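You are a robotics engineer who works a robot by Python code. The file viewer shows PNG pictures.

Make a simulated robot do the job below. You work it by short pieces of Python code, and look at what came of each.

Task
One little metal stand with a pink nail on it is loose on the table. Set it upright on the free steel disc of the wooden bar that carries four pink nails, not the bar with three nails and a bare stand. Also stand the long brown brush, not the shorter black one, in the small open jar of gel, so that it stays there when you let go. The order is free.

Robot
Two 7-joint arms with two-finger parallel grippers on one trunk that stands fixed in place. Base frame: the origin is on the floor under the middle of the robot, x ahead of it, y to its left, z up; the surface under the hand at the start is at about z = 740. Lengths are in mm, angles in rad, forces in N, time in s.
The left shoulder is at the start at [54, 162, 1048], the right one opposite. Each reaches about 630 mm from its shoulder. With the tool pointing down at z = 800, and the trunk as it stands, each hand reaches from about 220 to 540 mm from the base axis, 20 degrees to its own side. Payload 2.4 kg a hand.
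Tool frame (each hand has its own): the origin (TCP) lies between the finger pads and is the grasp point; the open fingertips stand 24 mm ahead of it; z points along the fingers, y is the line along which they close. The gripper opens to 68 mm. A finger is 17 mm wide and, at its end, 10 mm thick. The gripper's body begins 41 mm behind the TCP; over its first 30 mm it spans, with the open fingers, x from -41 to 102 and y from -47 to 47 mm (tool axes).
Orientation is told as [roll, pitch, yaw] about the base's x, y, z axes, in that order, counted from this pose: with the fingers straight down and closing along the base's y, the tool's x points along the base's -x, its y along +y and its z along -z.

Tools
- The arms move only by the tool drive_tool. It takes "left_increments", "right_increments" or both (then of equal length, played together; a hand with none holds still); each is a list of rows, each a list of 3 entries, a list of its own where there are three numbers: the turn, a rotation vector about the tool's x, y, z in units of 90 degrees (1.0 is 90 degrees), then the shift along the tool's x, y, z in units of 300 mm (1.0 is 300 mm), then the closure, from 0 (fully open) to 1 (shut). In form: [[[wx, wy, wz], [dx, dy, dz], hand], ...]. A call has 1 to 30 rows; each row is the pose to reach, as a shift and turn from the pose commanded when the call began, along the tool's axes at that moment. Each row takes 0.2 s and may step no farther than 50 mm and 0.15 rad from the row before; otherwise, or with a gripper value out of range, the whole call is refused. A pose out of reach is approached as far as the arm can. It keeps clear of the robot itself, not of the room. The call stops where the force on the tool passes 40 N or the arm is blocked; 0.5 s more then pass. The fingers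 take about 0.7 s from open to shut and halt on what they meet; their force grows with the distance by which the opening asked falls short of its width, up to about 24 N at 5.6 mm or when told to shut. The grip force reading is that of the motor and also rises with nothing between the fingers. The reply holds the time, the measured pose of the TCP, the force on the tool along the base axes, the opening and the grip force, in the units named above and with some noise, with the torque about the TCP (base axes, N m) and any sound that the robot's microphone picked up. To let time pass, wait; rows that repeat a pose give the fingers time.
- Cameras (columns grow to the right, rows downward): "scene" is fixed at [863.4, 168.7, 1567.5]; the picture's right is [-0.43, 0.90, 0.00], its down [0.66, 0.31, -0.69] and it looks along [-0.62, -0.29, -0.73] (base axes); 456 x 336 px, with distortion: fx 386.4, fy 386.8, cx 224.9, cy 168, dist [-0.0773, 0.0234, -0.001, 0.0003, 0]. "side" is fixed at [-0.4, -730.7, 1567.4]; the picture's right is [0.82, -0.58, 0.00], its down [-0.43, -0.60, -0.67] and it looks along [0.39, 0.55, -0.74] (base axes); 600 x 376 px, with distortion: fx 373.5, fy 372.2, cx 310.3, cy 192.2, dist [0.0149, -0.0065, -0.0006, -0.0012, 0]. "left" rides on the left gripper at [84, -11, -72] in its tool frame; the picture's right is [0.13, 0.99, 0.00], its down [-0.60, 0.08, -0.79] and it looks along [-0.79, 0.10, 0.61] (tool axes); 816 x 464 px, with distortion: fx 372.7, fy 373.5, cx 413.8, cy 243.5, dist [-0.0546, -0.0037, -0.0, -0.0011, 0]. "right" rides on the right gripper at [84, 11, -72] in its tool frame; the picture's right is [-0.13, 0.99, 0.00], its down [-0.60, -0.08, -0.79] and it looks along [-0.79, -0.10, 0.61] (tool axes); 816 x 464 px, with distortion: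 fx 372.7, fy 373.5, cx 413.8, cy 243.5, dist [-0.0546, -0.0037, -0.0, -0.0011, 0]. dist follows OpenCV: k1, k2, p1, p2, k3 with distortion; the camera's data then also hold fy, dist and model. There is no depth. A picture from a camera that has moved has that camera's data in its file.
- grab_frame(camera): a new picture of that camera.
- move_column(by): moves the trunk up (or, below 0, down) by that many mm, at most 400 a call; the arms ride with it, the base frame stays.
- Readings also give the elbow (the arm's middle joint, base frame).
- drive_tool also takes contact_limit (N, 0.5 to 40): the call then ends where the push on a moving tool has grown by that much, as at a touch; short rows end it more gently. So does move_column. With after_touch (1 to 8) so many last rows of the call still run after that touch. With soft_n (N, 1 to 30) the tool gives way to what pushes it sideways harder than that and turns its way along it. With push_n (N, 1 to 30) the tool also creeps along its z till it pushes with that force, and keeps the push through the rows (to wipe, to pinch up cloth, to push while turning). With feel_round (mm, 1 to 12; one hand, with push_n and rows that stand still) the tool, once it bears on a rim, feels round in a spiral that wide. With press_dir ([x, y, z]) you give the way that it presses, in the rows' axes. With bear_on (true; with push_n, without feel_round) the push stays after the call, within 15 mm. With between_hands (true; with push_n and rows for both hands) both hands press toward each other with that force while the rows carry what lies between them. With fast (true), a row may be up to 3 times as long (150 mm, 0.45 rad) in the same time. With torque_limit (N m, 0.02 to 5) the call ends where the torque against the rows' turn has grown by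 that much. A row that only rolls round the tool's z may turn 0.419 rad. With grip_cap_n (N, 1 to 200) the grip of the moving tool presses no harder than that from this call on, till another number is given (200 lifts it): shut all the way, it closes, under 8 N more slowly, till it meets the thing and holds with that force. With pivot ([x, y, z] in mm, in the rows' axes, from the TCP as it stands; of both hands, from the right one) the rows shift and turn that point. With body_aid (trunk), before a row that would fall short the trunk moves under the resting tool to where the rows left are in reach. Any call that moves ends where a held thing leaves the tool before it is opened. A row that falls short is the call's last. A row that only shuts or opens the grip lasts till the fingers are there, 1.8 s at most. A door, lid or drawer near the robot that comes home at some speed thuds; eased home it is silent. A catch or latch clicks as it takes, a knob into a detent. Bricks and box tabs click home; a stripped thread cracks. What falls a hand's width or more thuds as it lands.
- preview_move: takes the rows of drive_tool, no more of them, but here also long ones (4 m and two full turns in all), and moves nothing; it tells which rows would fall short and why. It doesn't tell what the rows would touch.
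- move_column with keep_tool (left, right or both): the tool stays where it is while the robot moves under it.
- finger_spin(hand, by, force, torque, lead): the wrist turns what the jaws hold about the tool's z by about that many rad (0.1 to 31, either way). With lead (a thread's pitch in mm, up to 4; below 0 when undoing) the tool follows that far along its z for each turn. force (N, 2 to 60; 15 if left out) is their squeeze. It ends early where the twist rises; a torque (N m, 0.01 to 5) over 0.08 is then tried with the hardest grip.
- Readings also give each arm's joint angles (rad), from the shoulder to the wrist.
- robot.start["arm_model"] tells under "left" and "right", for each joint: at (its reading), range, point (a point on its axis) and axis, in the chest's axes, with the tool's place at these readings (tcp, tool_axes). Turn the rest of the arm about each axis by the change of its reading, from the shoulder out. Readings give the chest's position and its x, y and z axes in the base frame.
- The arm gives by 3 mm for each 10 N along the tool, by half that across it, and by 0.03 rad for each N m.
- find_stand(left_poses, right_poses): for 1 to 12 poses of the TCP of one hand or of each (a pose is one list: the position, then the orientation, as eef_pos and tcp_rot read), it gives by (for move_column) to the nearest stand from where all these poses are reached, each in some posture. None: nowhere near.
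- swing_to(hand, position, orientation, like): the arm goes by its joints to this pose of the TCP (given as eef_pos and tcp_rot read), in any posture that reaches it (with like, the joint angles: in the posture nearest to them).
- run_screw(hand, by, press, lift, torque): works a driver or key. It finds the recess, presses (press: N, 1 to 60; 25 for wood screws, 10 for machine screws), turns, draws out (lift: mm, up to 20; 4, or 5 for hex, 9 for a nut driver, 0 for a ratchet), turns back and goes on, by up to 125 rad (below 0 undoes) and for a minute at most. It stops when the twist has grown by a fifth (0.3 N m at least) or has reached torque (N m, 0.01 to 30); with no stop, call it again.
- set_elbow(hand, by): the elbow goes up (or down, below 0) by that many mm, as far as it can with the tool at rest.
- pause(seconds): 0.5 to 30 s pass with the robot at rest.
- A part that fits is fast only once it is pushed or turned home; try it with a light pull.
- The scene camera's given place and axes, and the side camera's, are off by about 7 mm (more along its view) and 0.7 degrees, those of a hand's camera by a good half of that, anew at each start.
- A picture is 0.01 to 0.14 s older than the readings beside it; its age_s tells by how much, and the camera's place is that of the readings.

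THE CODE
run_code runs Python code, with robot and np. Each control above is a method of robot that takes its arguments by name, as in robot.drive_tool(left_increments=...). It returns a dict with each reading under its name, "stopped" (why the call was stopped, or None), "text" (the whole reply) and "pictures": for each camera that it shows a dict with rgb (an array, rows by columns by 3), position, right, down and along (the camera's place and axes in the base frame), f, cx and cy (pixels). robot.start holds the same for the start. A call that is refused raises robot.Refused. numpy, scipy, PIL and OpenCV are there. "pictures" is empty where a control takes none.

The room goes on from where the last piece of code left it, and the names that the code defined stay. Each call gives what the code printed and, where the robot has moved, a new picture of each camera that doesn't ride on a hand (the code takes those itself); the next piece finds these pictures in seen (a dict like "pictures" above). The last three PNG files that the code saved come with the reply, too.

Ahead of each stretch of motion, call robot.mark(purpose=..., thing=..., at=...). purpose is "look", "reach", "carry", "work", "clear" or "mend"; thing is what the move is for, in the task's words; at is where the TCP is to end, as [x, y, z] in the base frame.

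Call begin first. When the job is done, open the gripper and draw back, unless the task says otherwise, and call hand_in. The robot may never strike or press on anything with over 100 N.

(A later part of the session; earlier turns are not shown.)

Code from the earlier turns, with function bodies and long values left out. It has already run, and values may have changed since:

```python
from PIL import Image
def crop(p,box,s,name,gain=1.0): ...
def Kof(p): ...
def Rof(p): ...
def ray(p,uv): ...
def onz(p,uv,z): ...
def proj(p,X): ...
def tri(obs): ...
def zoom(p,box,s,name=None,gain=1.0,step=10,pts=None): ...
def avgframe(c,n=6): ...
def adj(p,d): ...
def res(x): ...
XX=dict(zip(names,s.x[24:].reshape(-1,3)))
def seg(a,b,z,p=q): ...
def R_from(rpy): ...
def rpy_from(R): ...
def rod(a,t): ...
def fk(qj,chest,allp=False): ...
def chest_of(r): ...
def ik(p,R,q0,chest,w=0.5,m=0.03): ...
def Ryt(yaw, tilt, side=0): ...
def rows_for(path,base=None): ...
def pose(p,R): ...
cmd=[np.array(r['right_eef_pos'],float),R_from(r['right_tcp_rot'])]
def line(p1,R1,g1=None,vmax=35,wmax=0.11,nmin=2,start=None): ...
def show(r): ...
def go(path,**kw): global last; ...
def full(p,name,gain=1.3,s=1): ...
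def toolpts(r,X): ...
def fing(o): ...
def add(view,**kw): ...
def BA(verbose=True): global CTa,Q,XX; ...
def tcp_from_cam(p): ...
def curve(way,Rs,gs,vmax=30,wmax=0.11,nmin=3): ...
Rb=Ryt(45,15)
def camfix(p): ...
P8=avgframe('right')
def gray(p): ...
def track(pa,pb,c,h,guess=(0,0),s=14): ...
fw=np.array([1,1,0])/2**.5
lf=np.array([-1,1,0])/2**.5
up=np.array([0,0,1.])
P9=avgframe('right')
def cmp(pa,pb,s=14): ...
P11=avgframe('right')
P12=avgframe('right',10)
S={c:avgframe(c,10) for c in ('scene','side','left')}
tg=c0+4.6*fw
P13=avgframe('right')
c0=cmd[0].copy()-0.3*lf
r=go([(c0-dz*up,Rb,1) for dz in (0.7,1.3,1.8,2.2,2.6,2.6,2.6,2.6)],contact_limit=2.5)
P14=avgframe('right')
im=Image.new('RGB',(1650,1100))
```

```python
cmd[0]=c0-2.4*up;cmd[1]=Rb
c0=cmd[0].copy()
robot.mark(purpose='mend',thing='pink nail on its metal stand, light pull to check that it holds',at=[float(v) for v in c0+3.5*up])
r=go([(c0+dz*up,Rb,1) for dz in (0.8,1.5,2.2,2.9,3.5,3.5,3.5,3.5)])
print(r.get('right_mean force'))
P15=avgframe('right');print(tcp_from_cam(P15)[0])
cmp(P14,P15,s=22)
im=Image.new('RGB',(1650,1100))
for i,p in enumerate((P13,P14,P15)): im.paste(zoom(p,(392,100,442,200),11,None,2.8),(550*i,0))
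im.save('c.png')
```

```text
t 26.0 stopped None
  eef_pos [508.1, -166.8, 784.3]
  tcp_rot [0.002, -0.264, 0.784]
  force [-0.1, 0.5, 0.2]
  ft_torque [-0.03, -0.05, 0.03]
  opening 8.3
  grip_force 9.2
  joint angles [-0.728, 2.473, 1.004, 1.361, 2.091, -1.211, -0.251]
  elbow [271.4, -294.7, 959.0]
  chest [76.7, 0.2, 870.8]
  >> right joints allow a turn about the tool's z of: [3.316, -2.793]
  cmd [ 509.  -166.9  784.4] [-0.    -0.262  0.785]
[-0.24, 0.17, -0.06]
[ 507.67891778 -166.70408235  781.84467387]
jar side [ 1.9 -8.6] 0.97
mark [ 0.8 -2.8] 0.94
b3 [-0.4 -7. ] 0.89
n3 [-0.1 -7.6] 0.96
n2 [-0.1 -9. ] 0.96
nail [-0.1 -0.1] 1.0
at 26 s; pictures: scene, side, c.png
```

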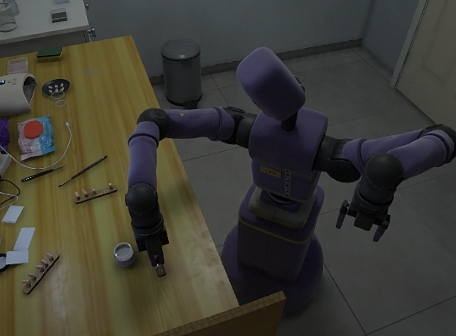

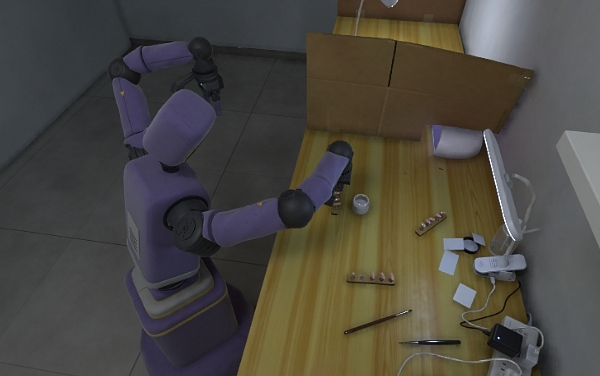

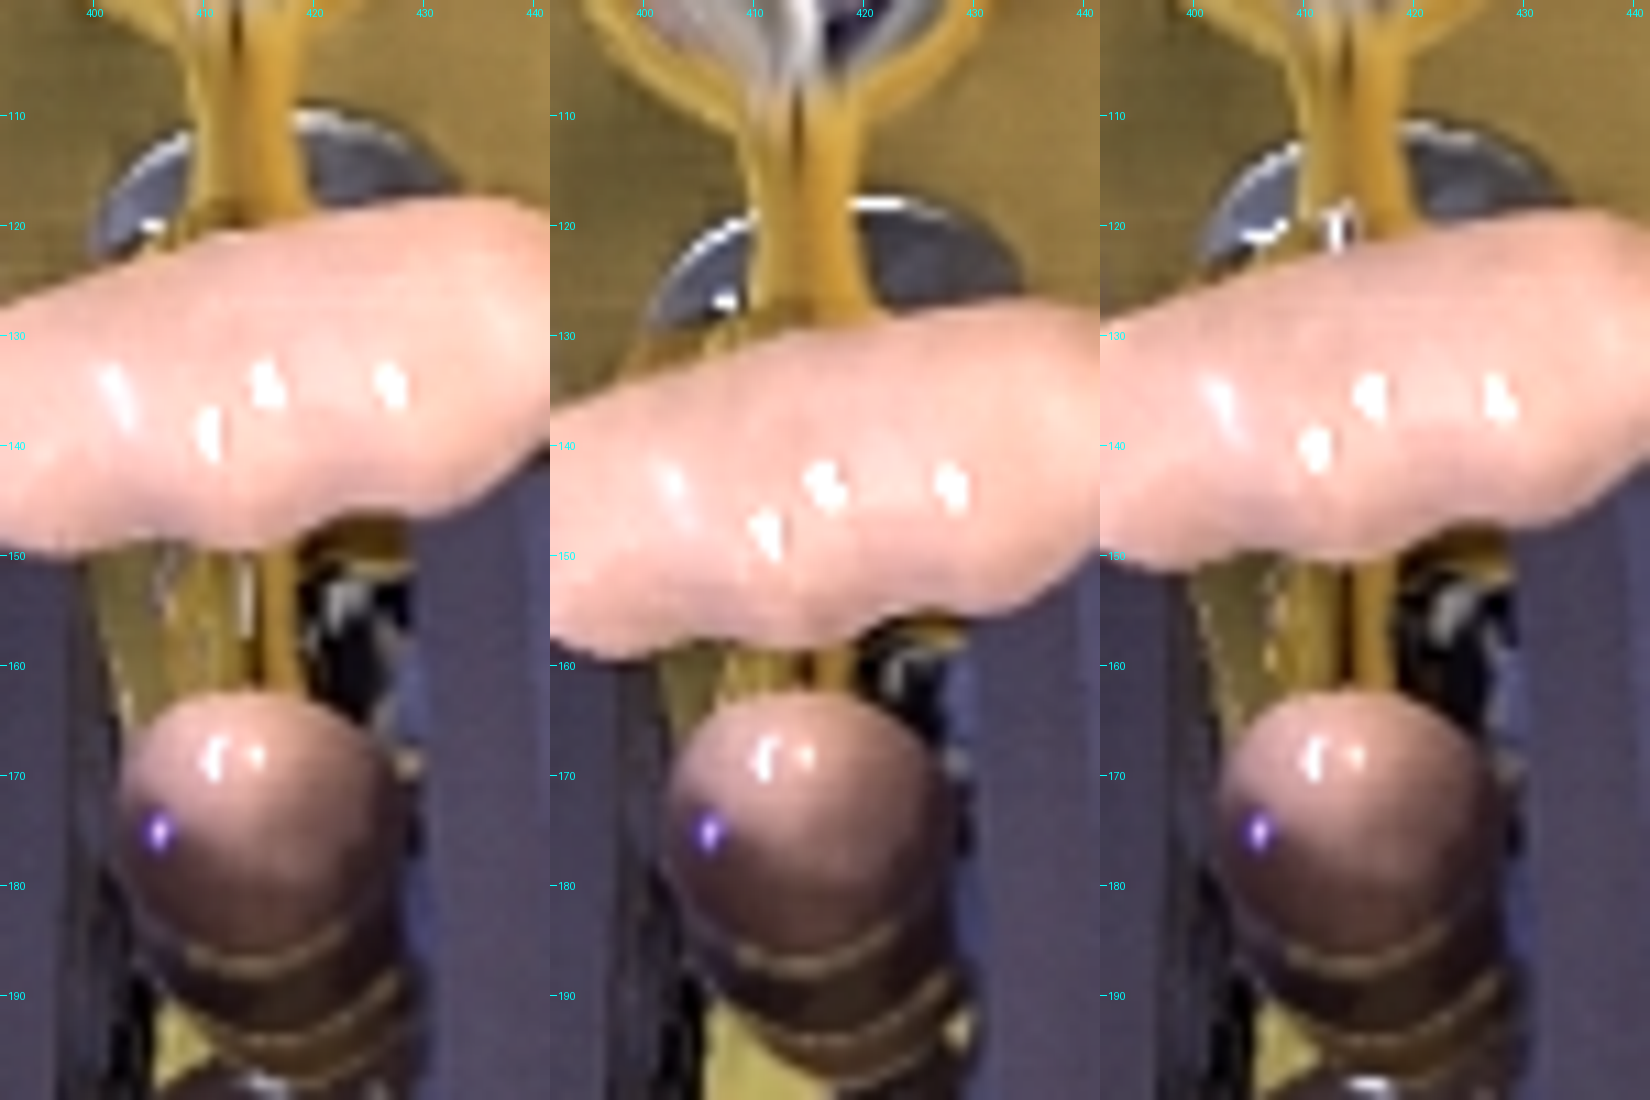

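```python
c0=cmd[0].copy()
robot.mark(purpose='mend',thing='pink nail, lifted clear of its metal stand to press it home again',at=[float(v) for v in c0+14*up])
r=go([(c0+dz*up,Rb,1) for dz in (2,5,9,12,14)],contact_limit=2.5)
P16=avgframe('right');print(tcp_from_cam(P16)[0])
zoom(P16,(365,50,465,210),8,'c.png',2.2)
```

```text
t 27.3 stopped None
  eef_pos [508.6, -166.8, 798.5]
  tcp_rot [0.004, -0.264, 0.784]
  force [0.7, -0.3, 0.8]
  ft_torque [0.0, 0.01, 0.0]
  opening 8.3
  grip_force 9.7
  joint angles [-0.707, 2.487, 1.014, 1.33, 2.11, -1.251, -0.264]
  elbow [269.1, -290.1, 963.8]
  chest [76.7, 0.2, 870.8]
  >> right joints allow a turn about the tool's z of: [3.316, -2.793]
  cmd [ 509.  -166.9  798.4] [-0.    -0.262  0.785]
[ 508.14619604 -167.33307269  796.5537213 ]
at 27 s; pictures: scene, side, c.png
```

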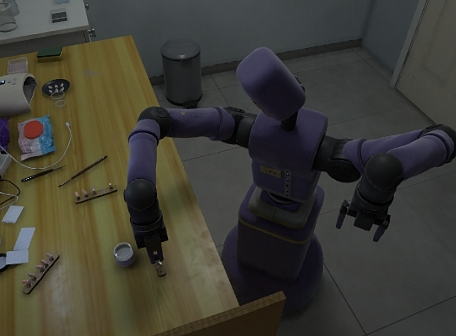

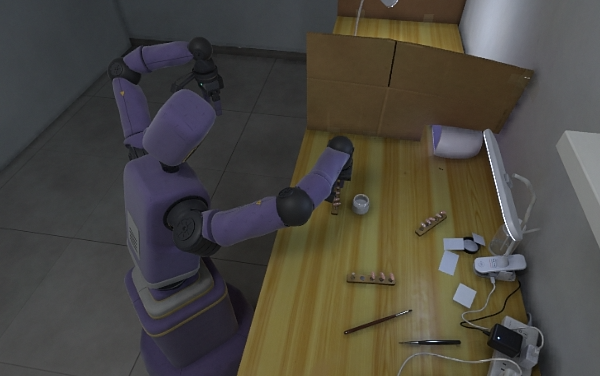

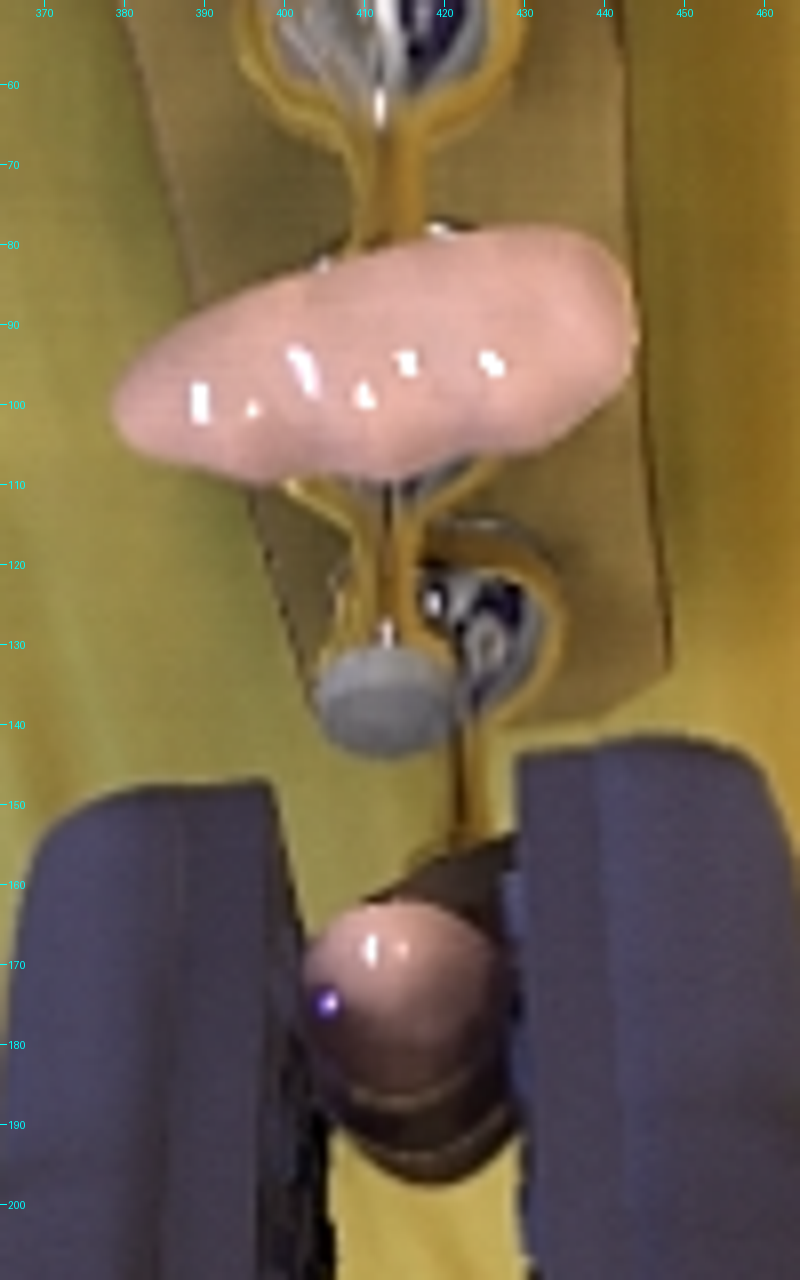

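```python
zoom(P16,(385,20,450,150),10,'a.png',2.4)
c16=camfix(P16);a16,b16=tcp_from_cam(P16)
def fl(X): return np.round([(X-a16)@fw,(X-a16)@lf,X[2]],1)
for n,uv,z in (('j3',(412.5,68),752.5),('j4',(413,115),752.5),('j5',(422.3,140.5),752.5),('b3',(411.8,52),746),('b5',(420.6,128),746),('putty',(412.8,138.5),761.5),('putty',(412.8,138.5),762.5),('d4edge',(416,77),744.5),('d5edge',(420,113.8),744.5)):
    print(n,fl(onz(c16,uv,z)))
o,d=ray(c16,(416.3,179.8));dep=np.linalg.norm(XX['snail']-Q['r3']['position']);print('nail',fl(o+d*dep),dep)
S={c:avgframe(c,10) for c in ('scene','side','left')}
im=Image.new('RGB',(1200,600));im.paste(zoom(S['scene'],(135,240,175,280),15,None,2.2),(0,0));im.paste(zoom(S['side'],(318,175,358,215),15,None,1.8),(600,0));im.save('b.png')
```

```text
j3 [-14.6   2.2 752.5]
j4 [  5.8  -0.2 752.5]
j5 [ 20.5   1.7 752.5]
b3 [-14.9   2.2 746. ]
b5 [ 21.    1.3 746. ]
putty [  7.2  -0.8 761.5]
putty [  6.   -0.7 762.5]
d4edge [ -3.4   2.3 744.5]
d5edge [ 14.7   1.8 744.5]
nail [  5.4  -0.2 779.3] 121.15075866401844
at 27 s; pictures: a.png, b.png
```

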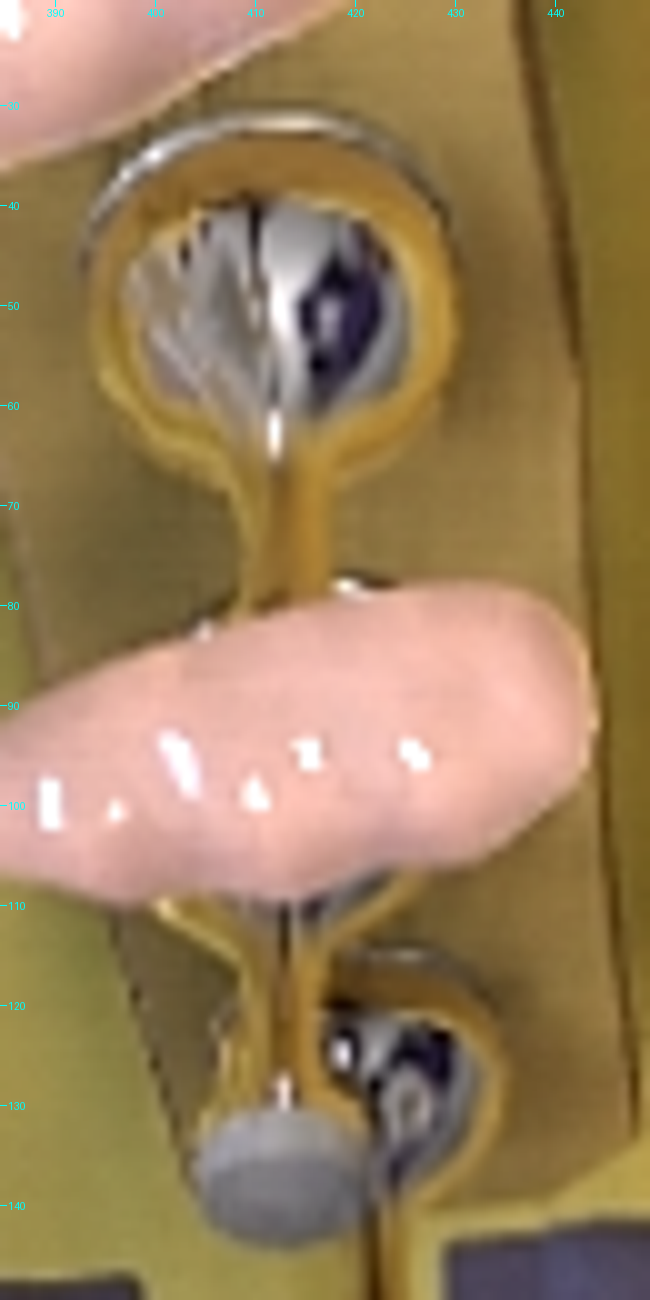

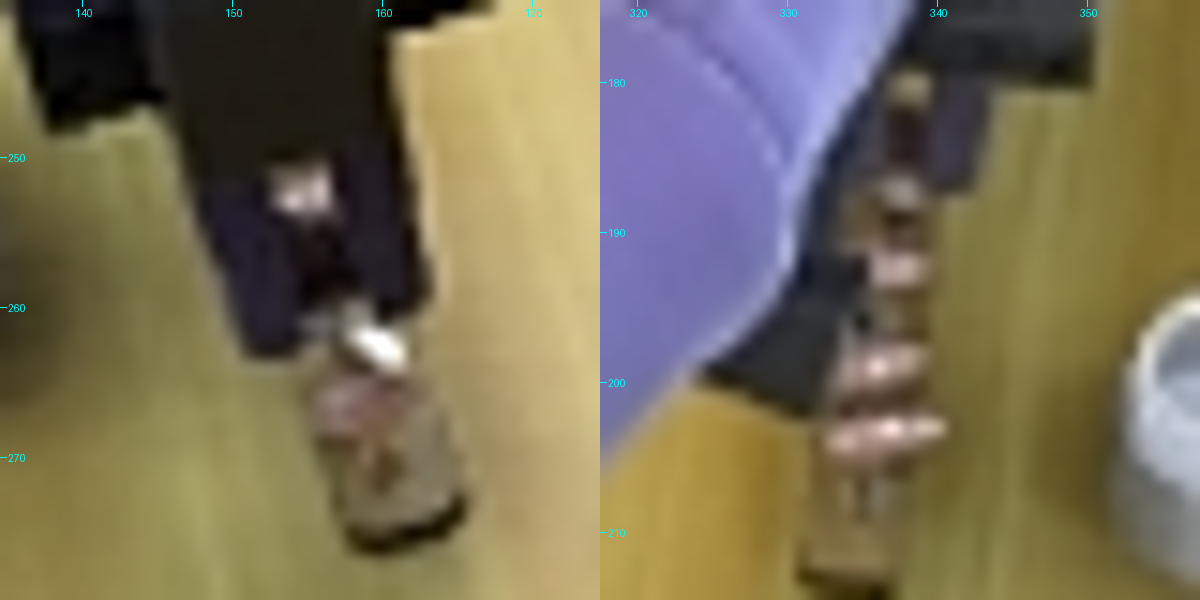

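```python
c0=cmd[0]+0.7*fw-0.4*lf
def atz(c,z): return np.array([c[0],c[1],z])
robot.mark(purpose='mend',thing='pink nail, pressed home on the putty of its metal stand',at=[float(v) for v in atz(c0,779.3)])
r=go([(atz(c0,z),Rb,1) for z in (795,790.5,786.5,783.5,782,781,780.3,779.7,779.3,779.3,779.3,779.3,779.3,779.3,779.3)],contact_limit=12)
print(r.get('right_mean force'))
P17=avgframe('right');print(tcp_from_cam(P17)[0])
cmp(P15,P17,s=22)
im=Image.new('RGB',(1650,1100))
for i,p in enumerate((P8,P14,P17)): im.paste(zoom(p,(392,105,442,205),11,None,2.8),(550*i,0))
im.save('c.png')
```

```text
t 30.5 stopped None
  eef_pos [509.2, -166.8, 781.1]
  tcp_rot [0.002, -0.266, 0.784]
  force [1.1, 0.1, 3.9]
  ft_torque [0.0, -0.04, -0.02]
  opening 8.3
  grip_force 9.2
  joint angles [-0.737, 2.475, 1.0, 1.36, 2.091, -1.199, -0.255]
  elbow [271.1, -293.8, 957.8]
  chest [76.2, 0.4, 870.9]
  >> right joints allow a turn about the tool's z of: [3.316, -2.793]
  cmd [ 509.7 -166.7  779.3] [-0.    -0.262  0.785]
[0.38, 0.07, 3.74]
[ 508.01034654 -167.22553593  778.73208539]
jar side [-3.4  8.6] 0.97
mark [-1.4  2.8] 0.92
b3 [1.4 9.4] 0.86
n3 [ 1.4 10.2] 0.93
n2 [ 1.6 12.5] 0.92
nail [0.1 0.1] 0.99
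at 31 s; pictures: scene, side, c.png
```

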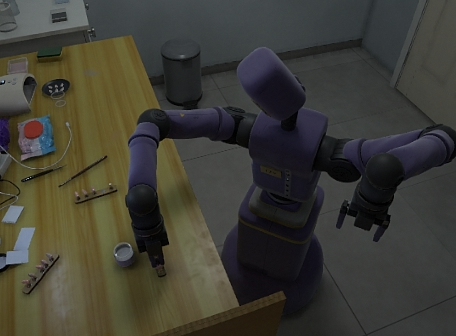

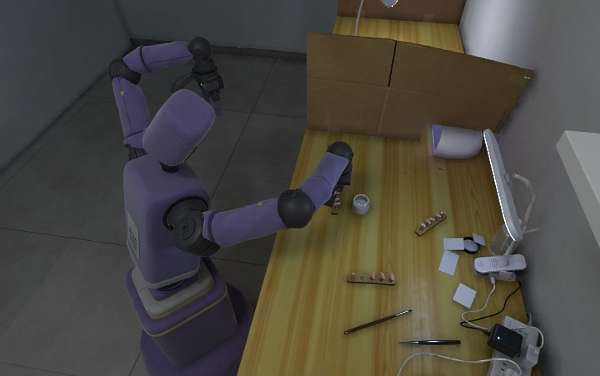

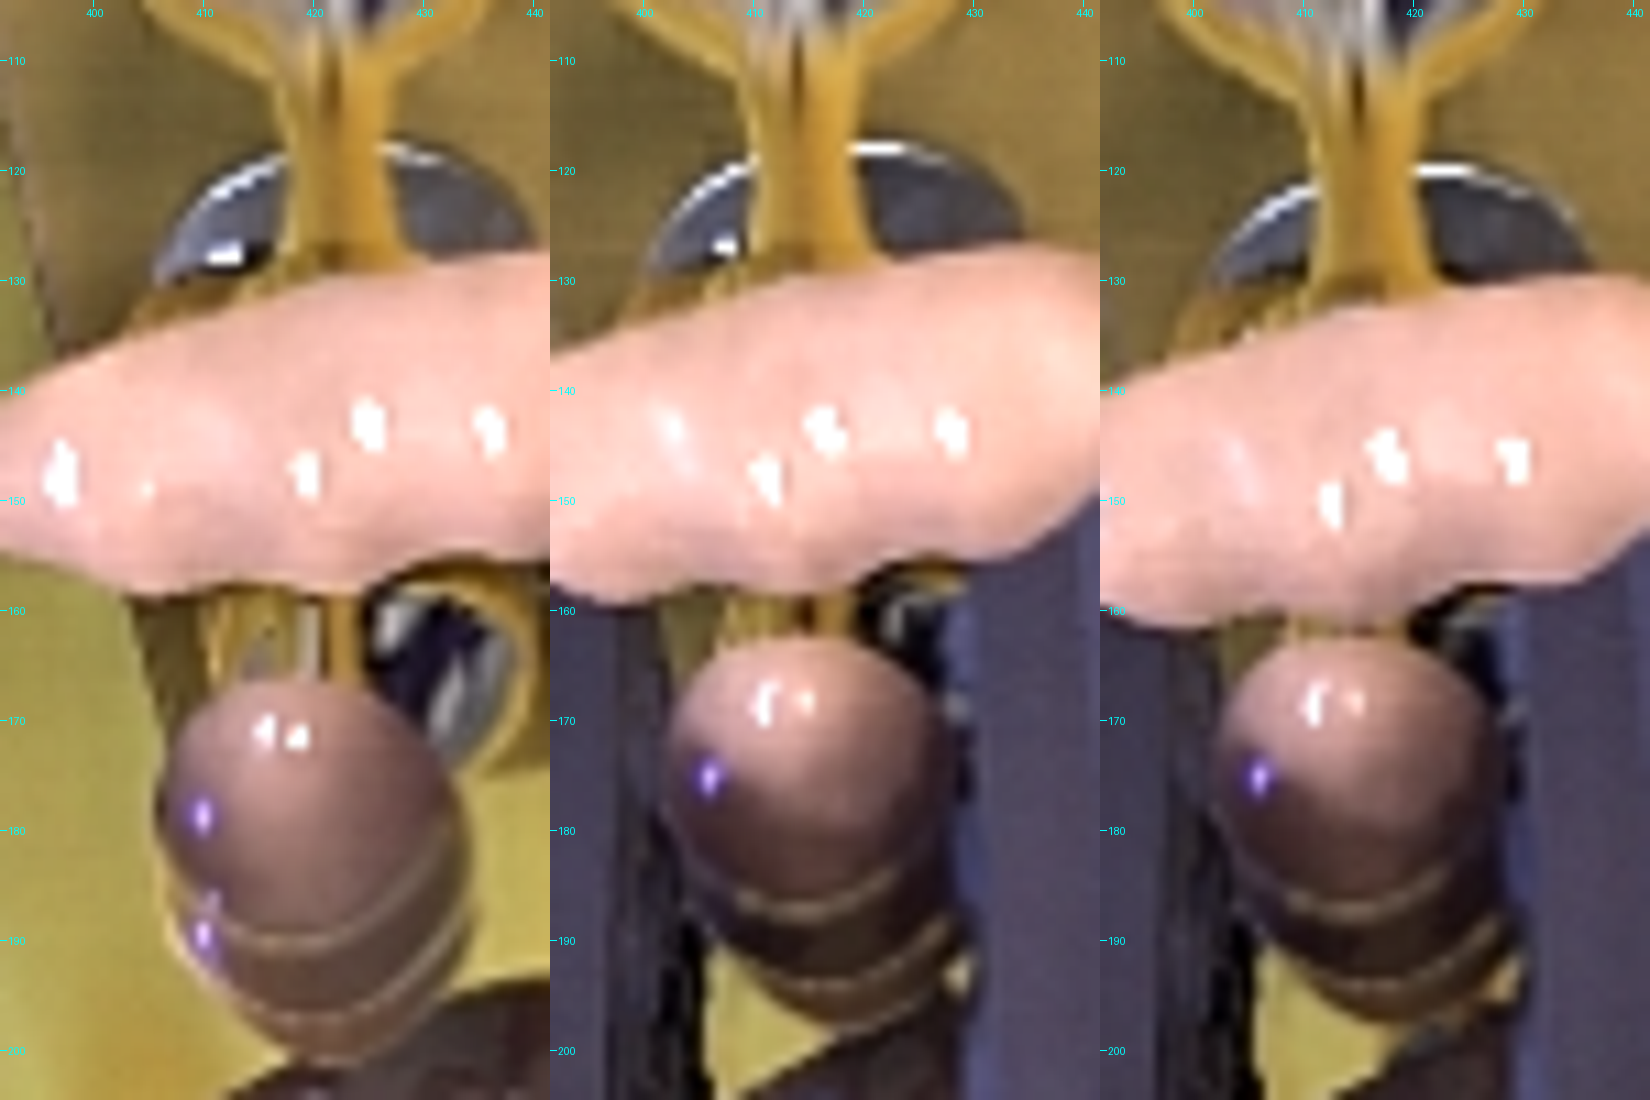

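```python
c0=cmd[0].copy()
r=go([(atz(c0,z),Rb,1) for z in (778.7,778.1,777.6,777.6,777.6,777.6,777.6,777.6,777.6)],contact_limit=10)
print(r.get('right_mean force'))
P18=avgframe('right');print(tcp_from_cam(P18)[0])
cmp(P17,P18,s=12)
im=Image.new('RGB',(1650,1100))
for i,p in enumerate((P8,P17,P18)): im.paste(zoom(p,(392,105,442,205),11,None,2.8),(550*i,0))
im.save('c.png')
```

```text
t 32.5 stopped None
  eef_pos [509.7, -166.8, 780.9]
  tcp_rot [0.002, -0.266, 0.784]
  force [0.4, 0.0, 6.7]
  ft_torque [0.04, 0.0, -0.01]
  opening 8.3
  grip_force 9.2
  joint angles [-0.74, 2.477, 1.0, 1.354, 2.091, -1.199, -0.257]
  elbow [274.1, -293.3, 955.0]
  chest [76.3, -0.1, 871.5]
  >> right joints allow a turn about the tool's z of: [3.316, -2.793]
  cmd [ 509.7 -166.7  777.6] [-0.    -0.262  0.785]
[0.31, 0.42, 6.45]
[ 508.9372917  -166.48942419  779.29230158]
jar side [ 0.3 -0.4] 0.99
mark [ 0.2 -0.1] 0.96
b3 [ 1.3 -0.6] 0.87
n3 [ 1.4 -0.2] 0.94
n2 [ 1.8 -0.8] 0.98
nail [ 0.1 -0.1] 1.0
at 33 s; pictures: scene, side, c.png
```

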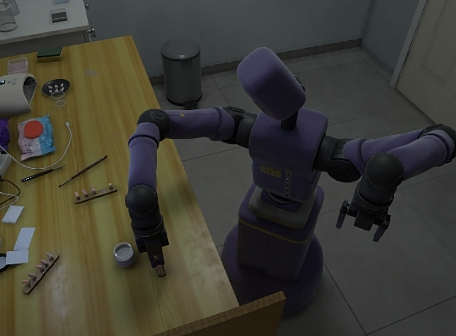

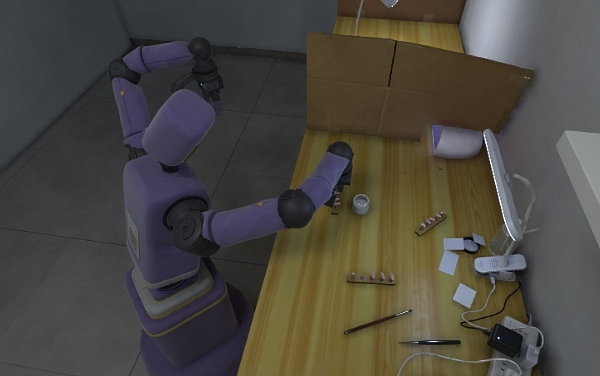

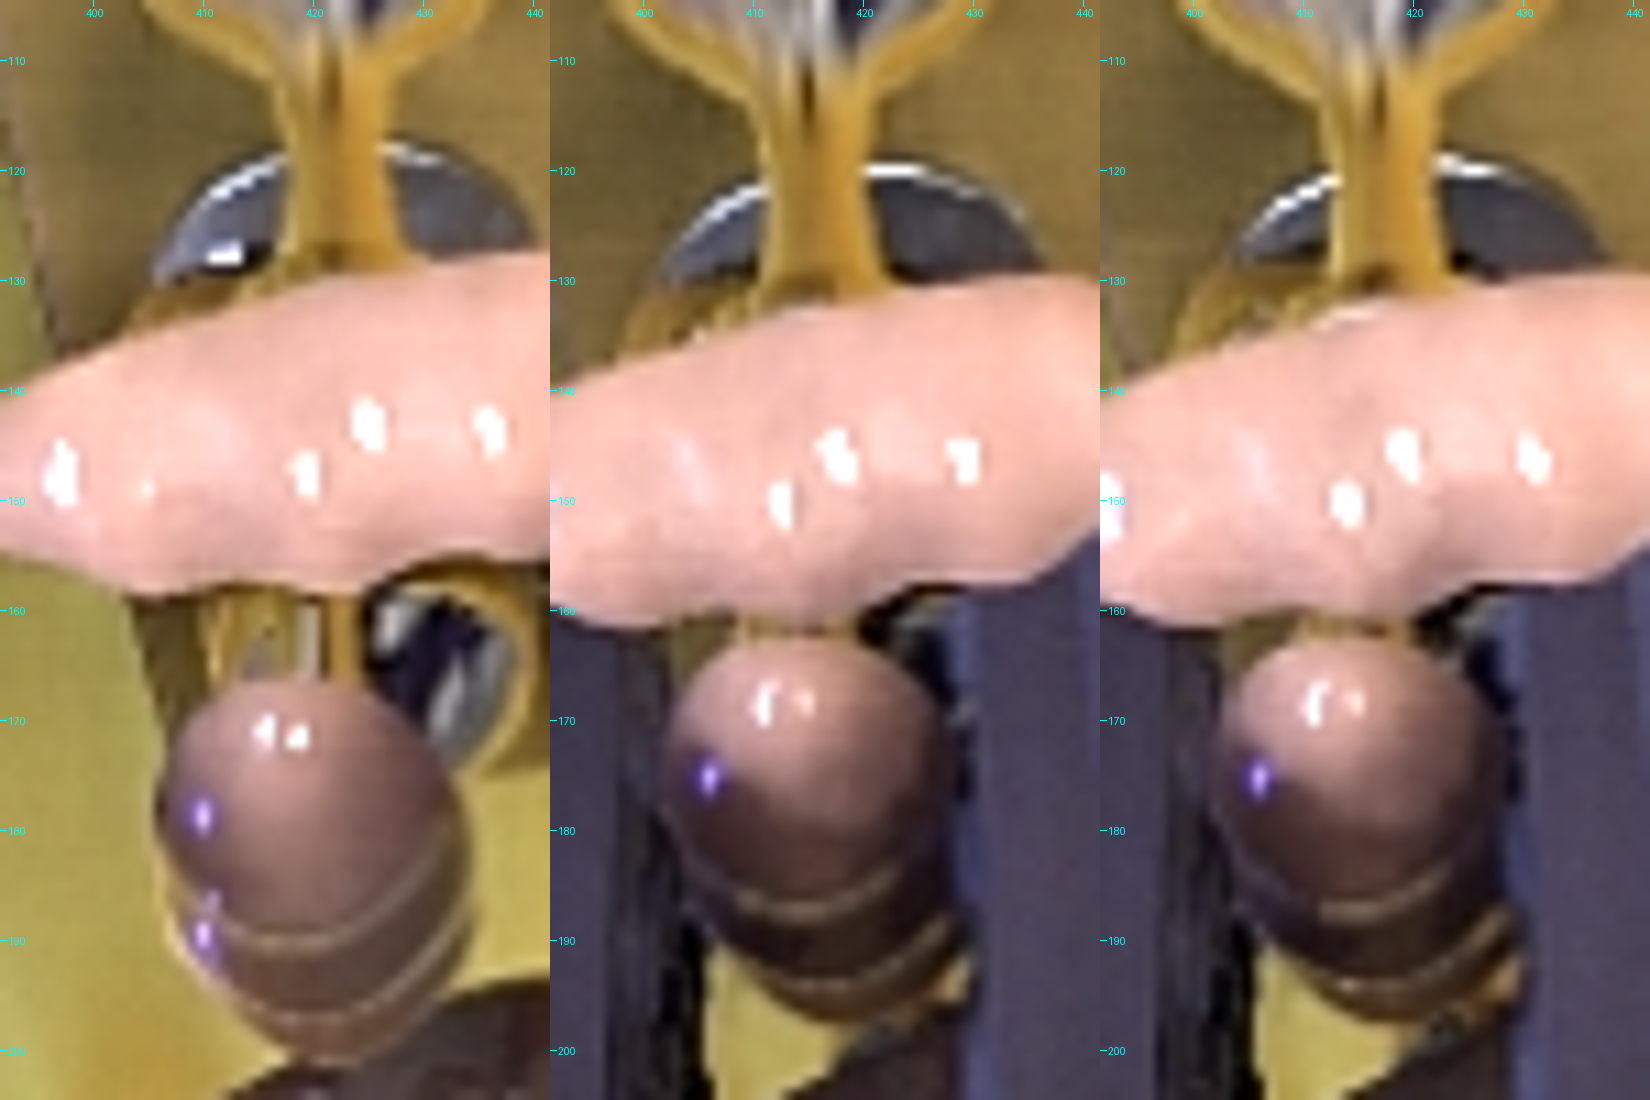

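```python
robot.mark(purpose='mend',thing='pink nail on its metal stand, light pull to check that it holds',at=[float(v) for v in atz(c0,783)])
r=go([(atz(c0,z),Rb,1) for z in (778.5,779.5,780.5,781.3,781.9,782.4,782.4,782.4)])
print(r.get('right_mean force'))
P19=avgframe('right');print(tcp_from_cam(P19)[0])
cmp(P18,P19,s=12)
def tri3(*ps):
    im=Image.new('RGB',(550*len(ps),1100))
    for i,p in enumerate(ps): im.paste(zoom(p,(392,105,442,205),11,None,2.8),(550*i,0))
    im.save('c.png')
tri3(P8,P18,P19)
```

```text
t 34.4 stopped None
  eef_pos [508.7, -166.3, 782.9]
  tcp_rot [0.002, -0.264, 0.784]
  force [-0.5, -0.2, -0.5]
  ft_torque [-0.02, -0.05, -0.03]
  opening 8.3
  grip_force 9.2
  joint angles [-0.731, 2.478, 1.0, 1.356, 2.093, -1.206, -0.255]
  elbow [272.2, -292.2, 958.6]
  chest [78.9, 0.8, 870.2]
  >> right joints allow a turn about the tool's z of: [3.316, -2.793]
  cmd [ 509.7 -166.7  782.4] [-0.    -0.262  0.785]
[-0.05, -0.22, 0.29]
[ 508.09089137 -166.63647111  781.5215683 ]
jar side [ 0.6 -6.4] 0.98
mark [ 0.3 -1.4] 0.89
b3 [-1.8 -5.4] 0.94
n3 [-1.8 -6.2] 0.97
n2 [-2.1 -7.2] 0.97
nail [-0.2  0.1] 0.99
at 34 s; pictures: scene, side, c.png
```

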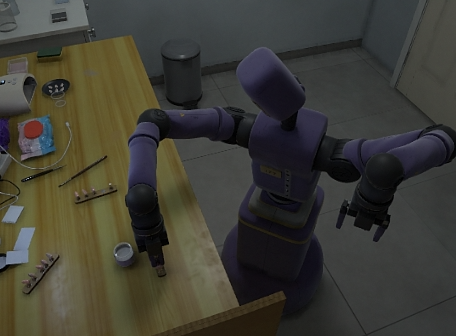

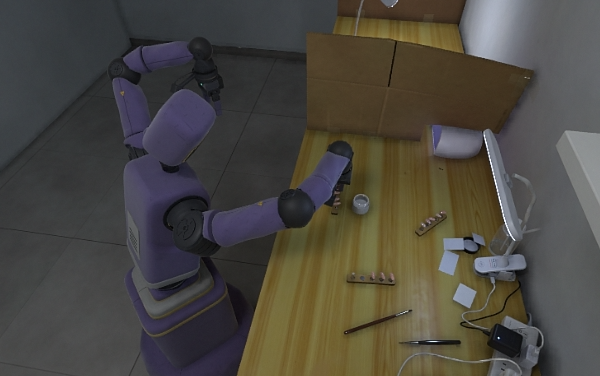

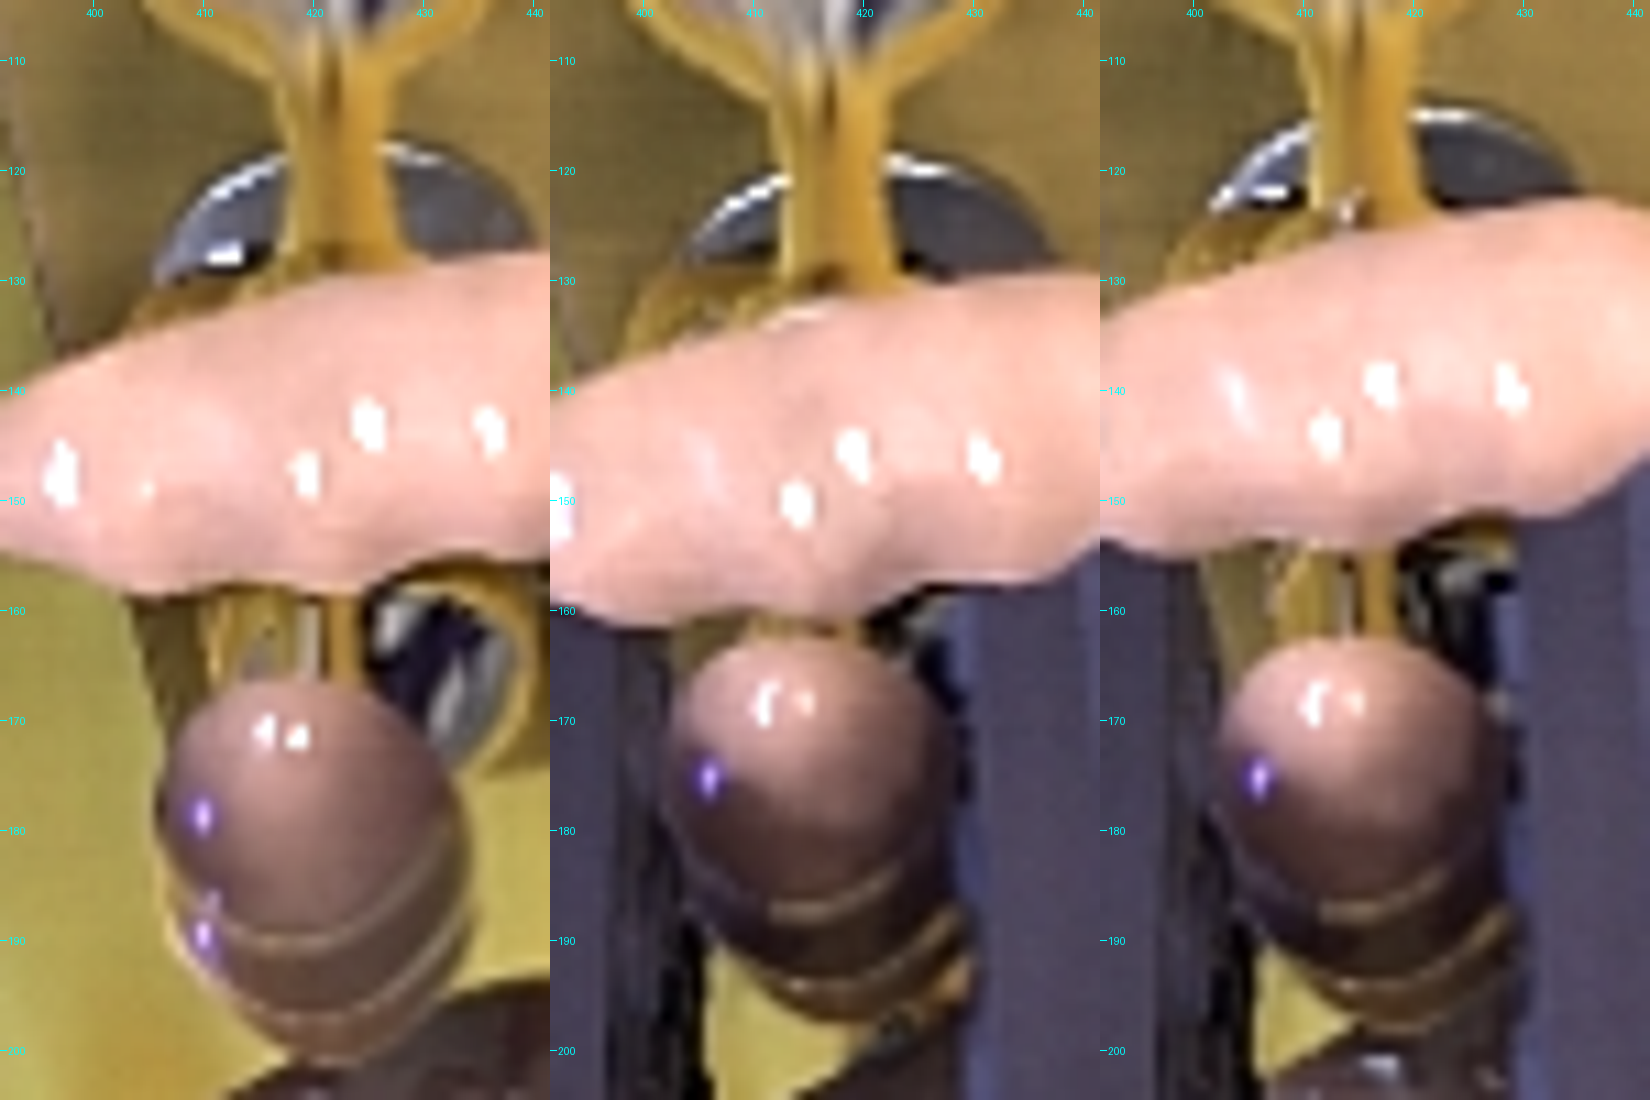

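```python
r=go([(atz(c0,z),Rb,1) for z in (782.9,783.4,783.8,783.8,783.8)])
print(r.get('right_mean force'))
P20=avgframe('right');print(tcp_from_cam(P20)[0])
cmp(P19,P20,s=12)
tri3(P18,P19,P20)
```

```text
t 35.5 stopped None
  eef_pos [507.3, -166.0, 783.4]
  tcp_rot [0.002, -0.264, 0.784]
  force [0.4, 0.1, 0.4]
  ft_torque [0.01, 0.02, 0.0]
  opening 8.3
  grip_force 9.3
  joint angles [-0.73, 2.478, 1.002, 1.356, 2.094, -1.21, -0.255]
  elbow [272.2, -292.2, 958.6]
  chest [78.9, 0.8, 870.2]
  >> right joints allow a turn about the tool's z of: [3.316, -2.793]
  cmd [ 509.7 -166.7  783.8] [-0.    -0.262  0.785]
[-0.07, 0.35, -0.22]
[ 508.25339837 -166.09430168  782.31581536]
jar side [ 0.9 -2.6] 0.98
mark [ 0.3 -0.9] 0.99
b3 [-0.2 -1.9] 0.94
n3 [-0.2 -2.2] 0.97
n2 [-0.1 -2.4] 0.98
nail [0.1 0.1] 1.0
at 36 s; pictures: scene, side, c.png
```

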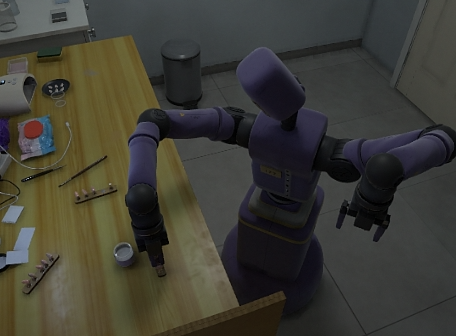

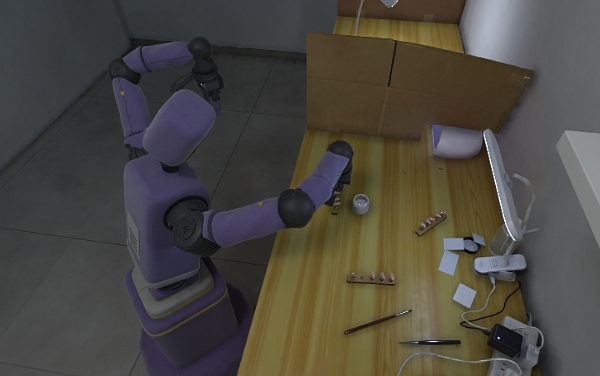

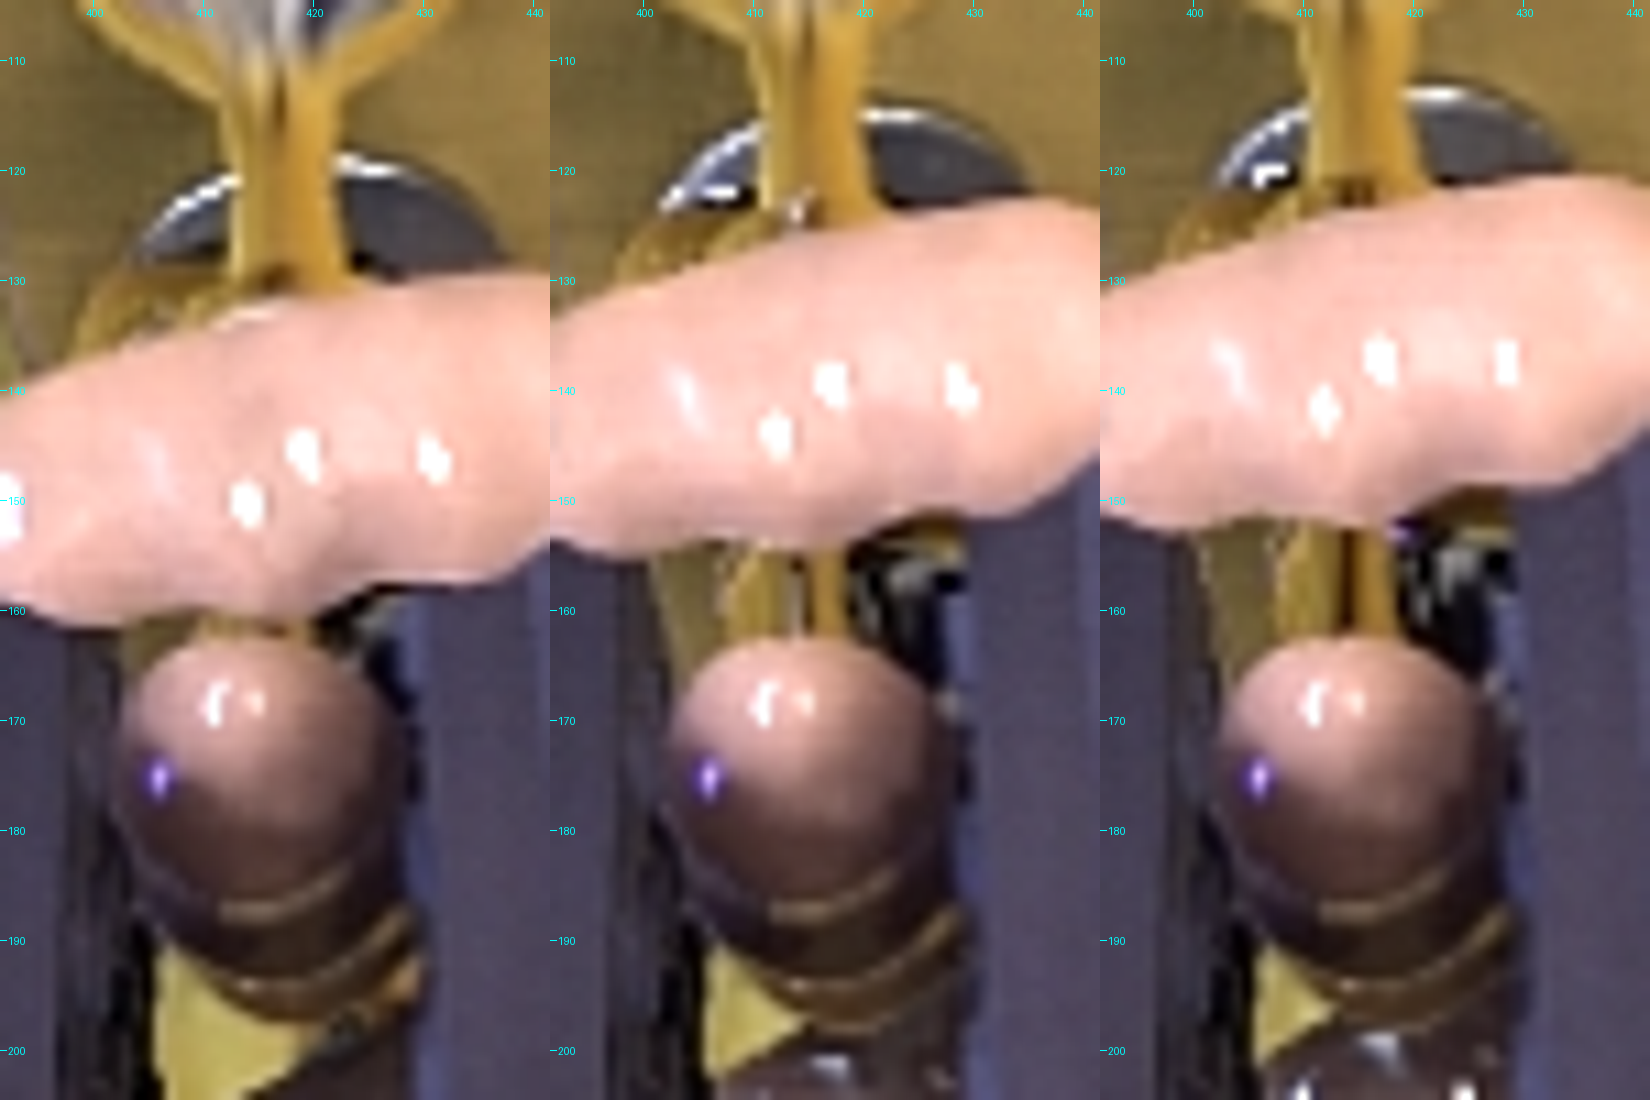

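```python
r=go([(atz(c0,z),Rb,1) for z in (784.4,785.0,785.5,785.5,785.5)])
print(r.get('right_mean force'))
P21=avgframe('right');print(tcp_from_cam(P21)[0])
cmp(P20,P21,s=12)
tri3(P19,P20,P21)
```

```text
t 36.6 stopped None
  eef_pos [508.2, -166.0, 785.6]
  tcp_rot [0.002, -0.264, 0.784]
  force [-0.2, -0.5, 0.2]
  ft_torque [0.0, 0.02, 0.03]
  opening 8.3
  grip_force 9.1
  joint angles [-0.728, 2.478, 1.002, 1.349, 2.096, -1.215, -0.26]
  elbow [272.2, -292.2, 958.6]
  chest [78.9, 0.8, 870.2]
  >> right joints allow a turn about the tool's z of: [3.316, -2.793]
  cmd [ 509.7 -166.7  785.5] [-0.    -0.262  0.785]
[-0.4, -0.1, 0.28]
[ 509.06513626 -167.29905533  784.66071213]
jar side [ 5.9 -6.4] 0.97
mark [ 2.3 -1.8] 0.96
b3 [ 3.2 -4.1] 0.94
n3 [ 3.4 -4.6] 0.94
n2 [ 4.8 -5.2] 0.96
nail [-0.1 -0.1] 0.99
at 37 s; pictures: scene, side, c.png
```

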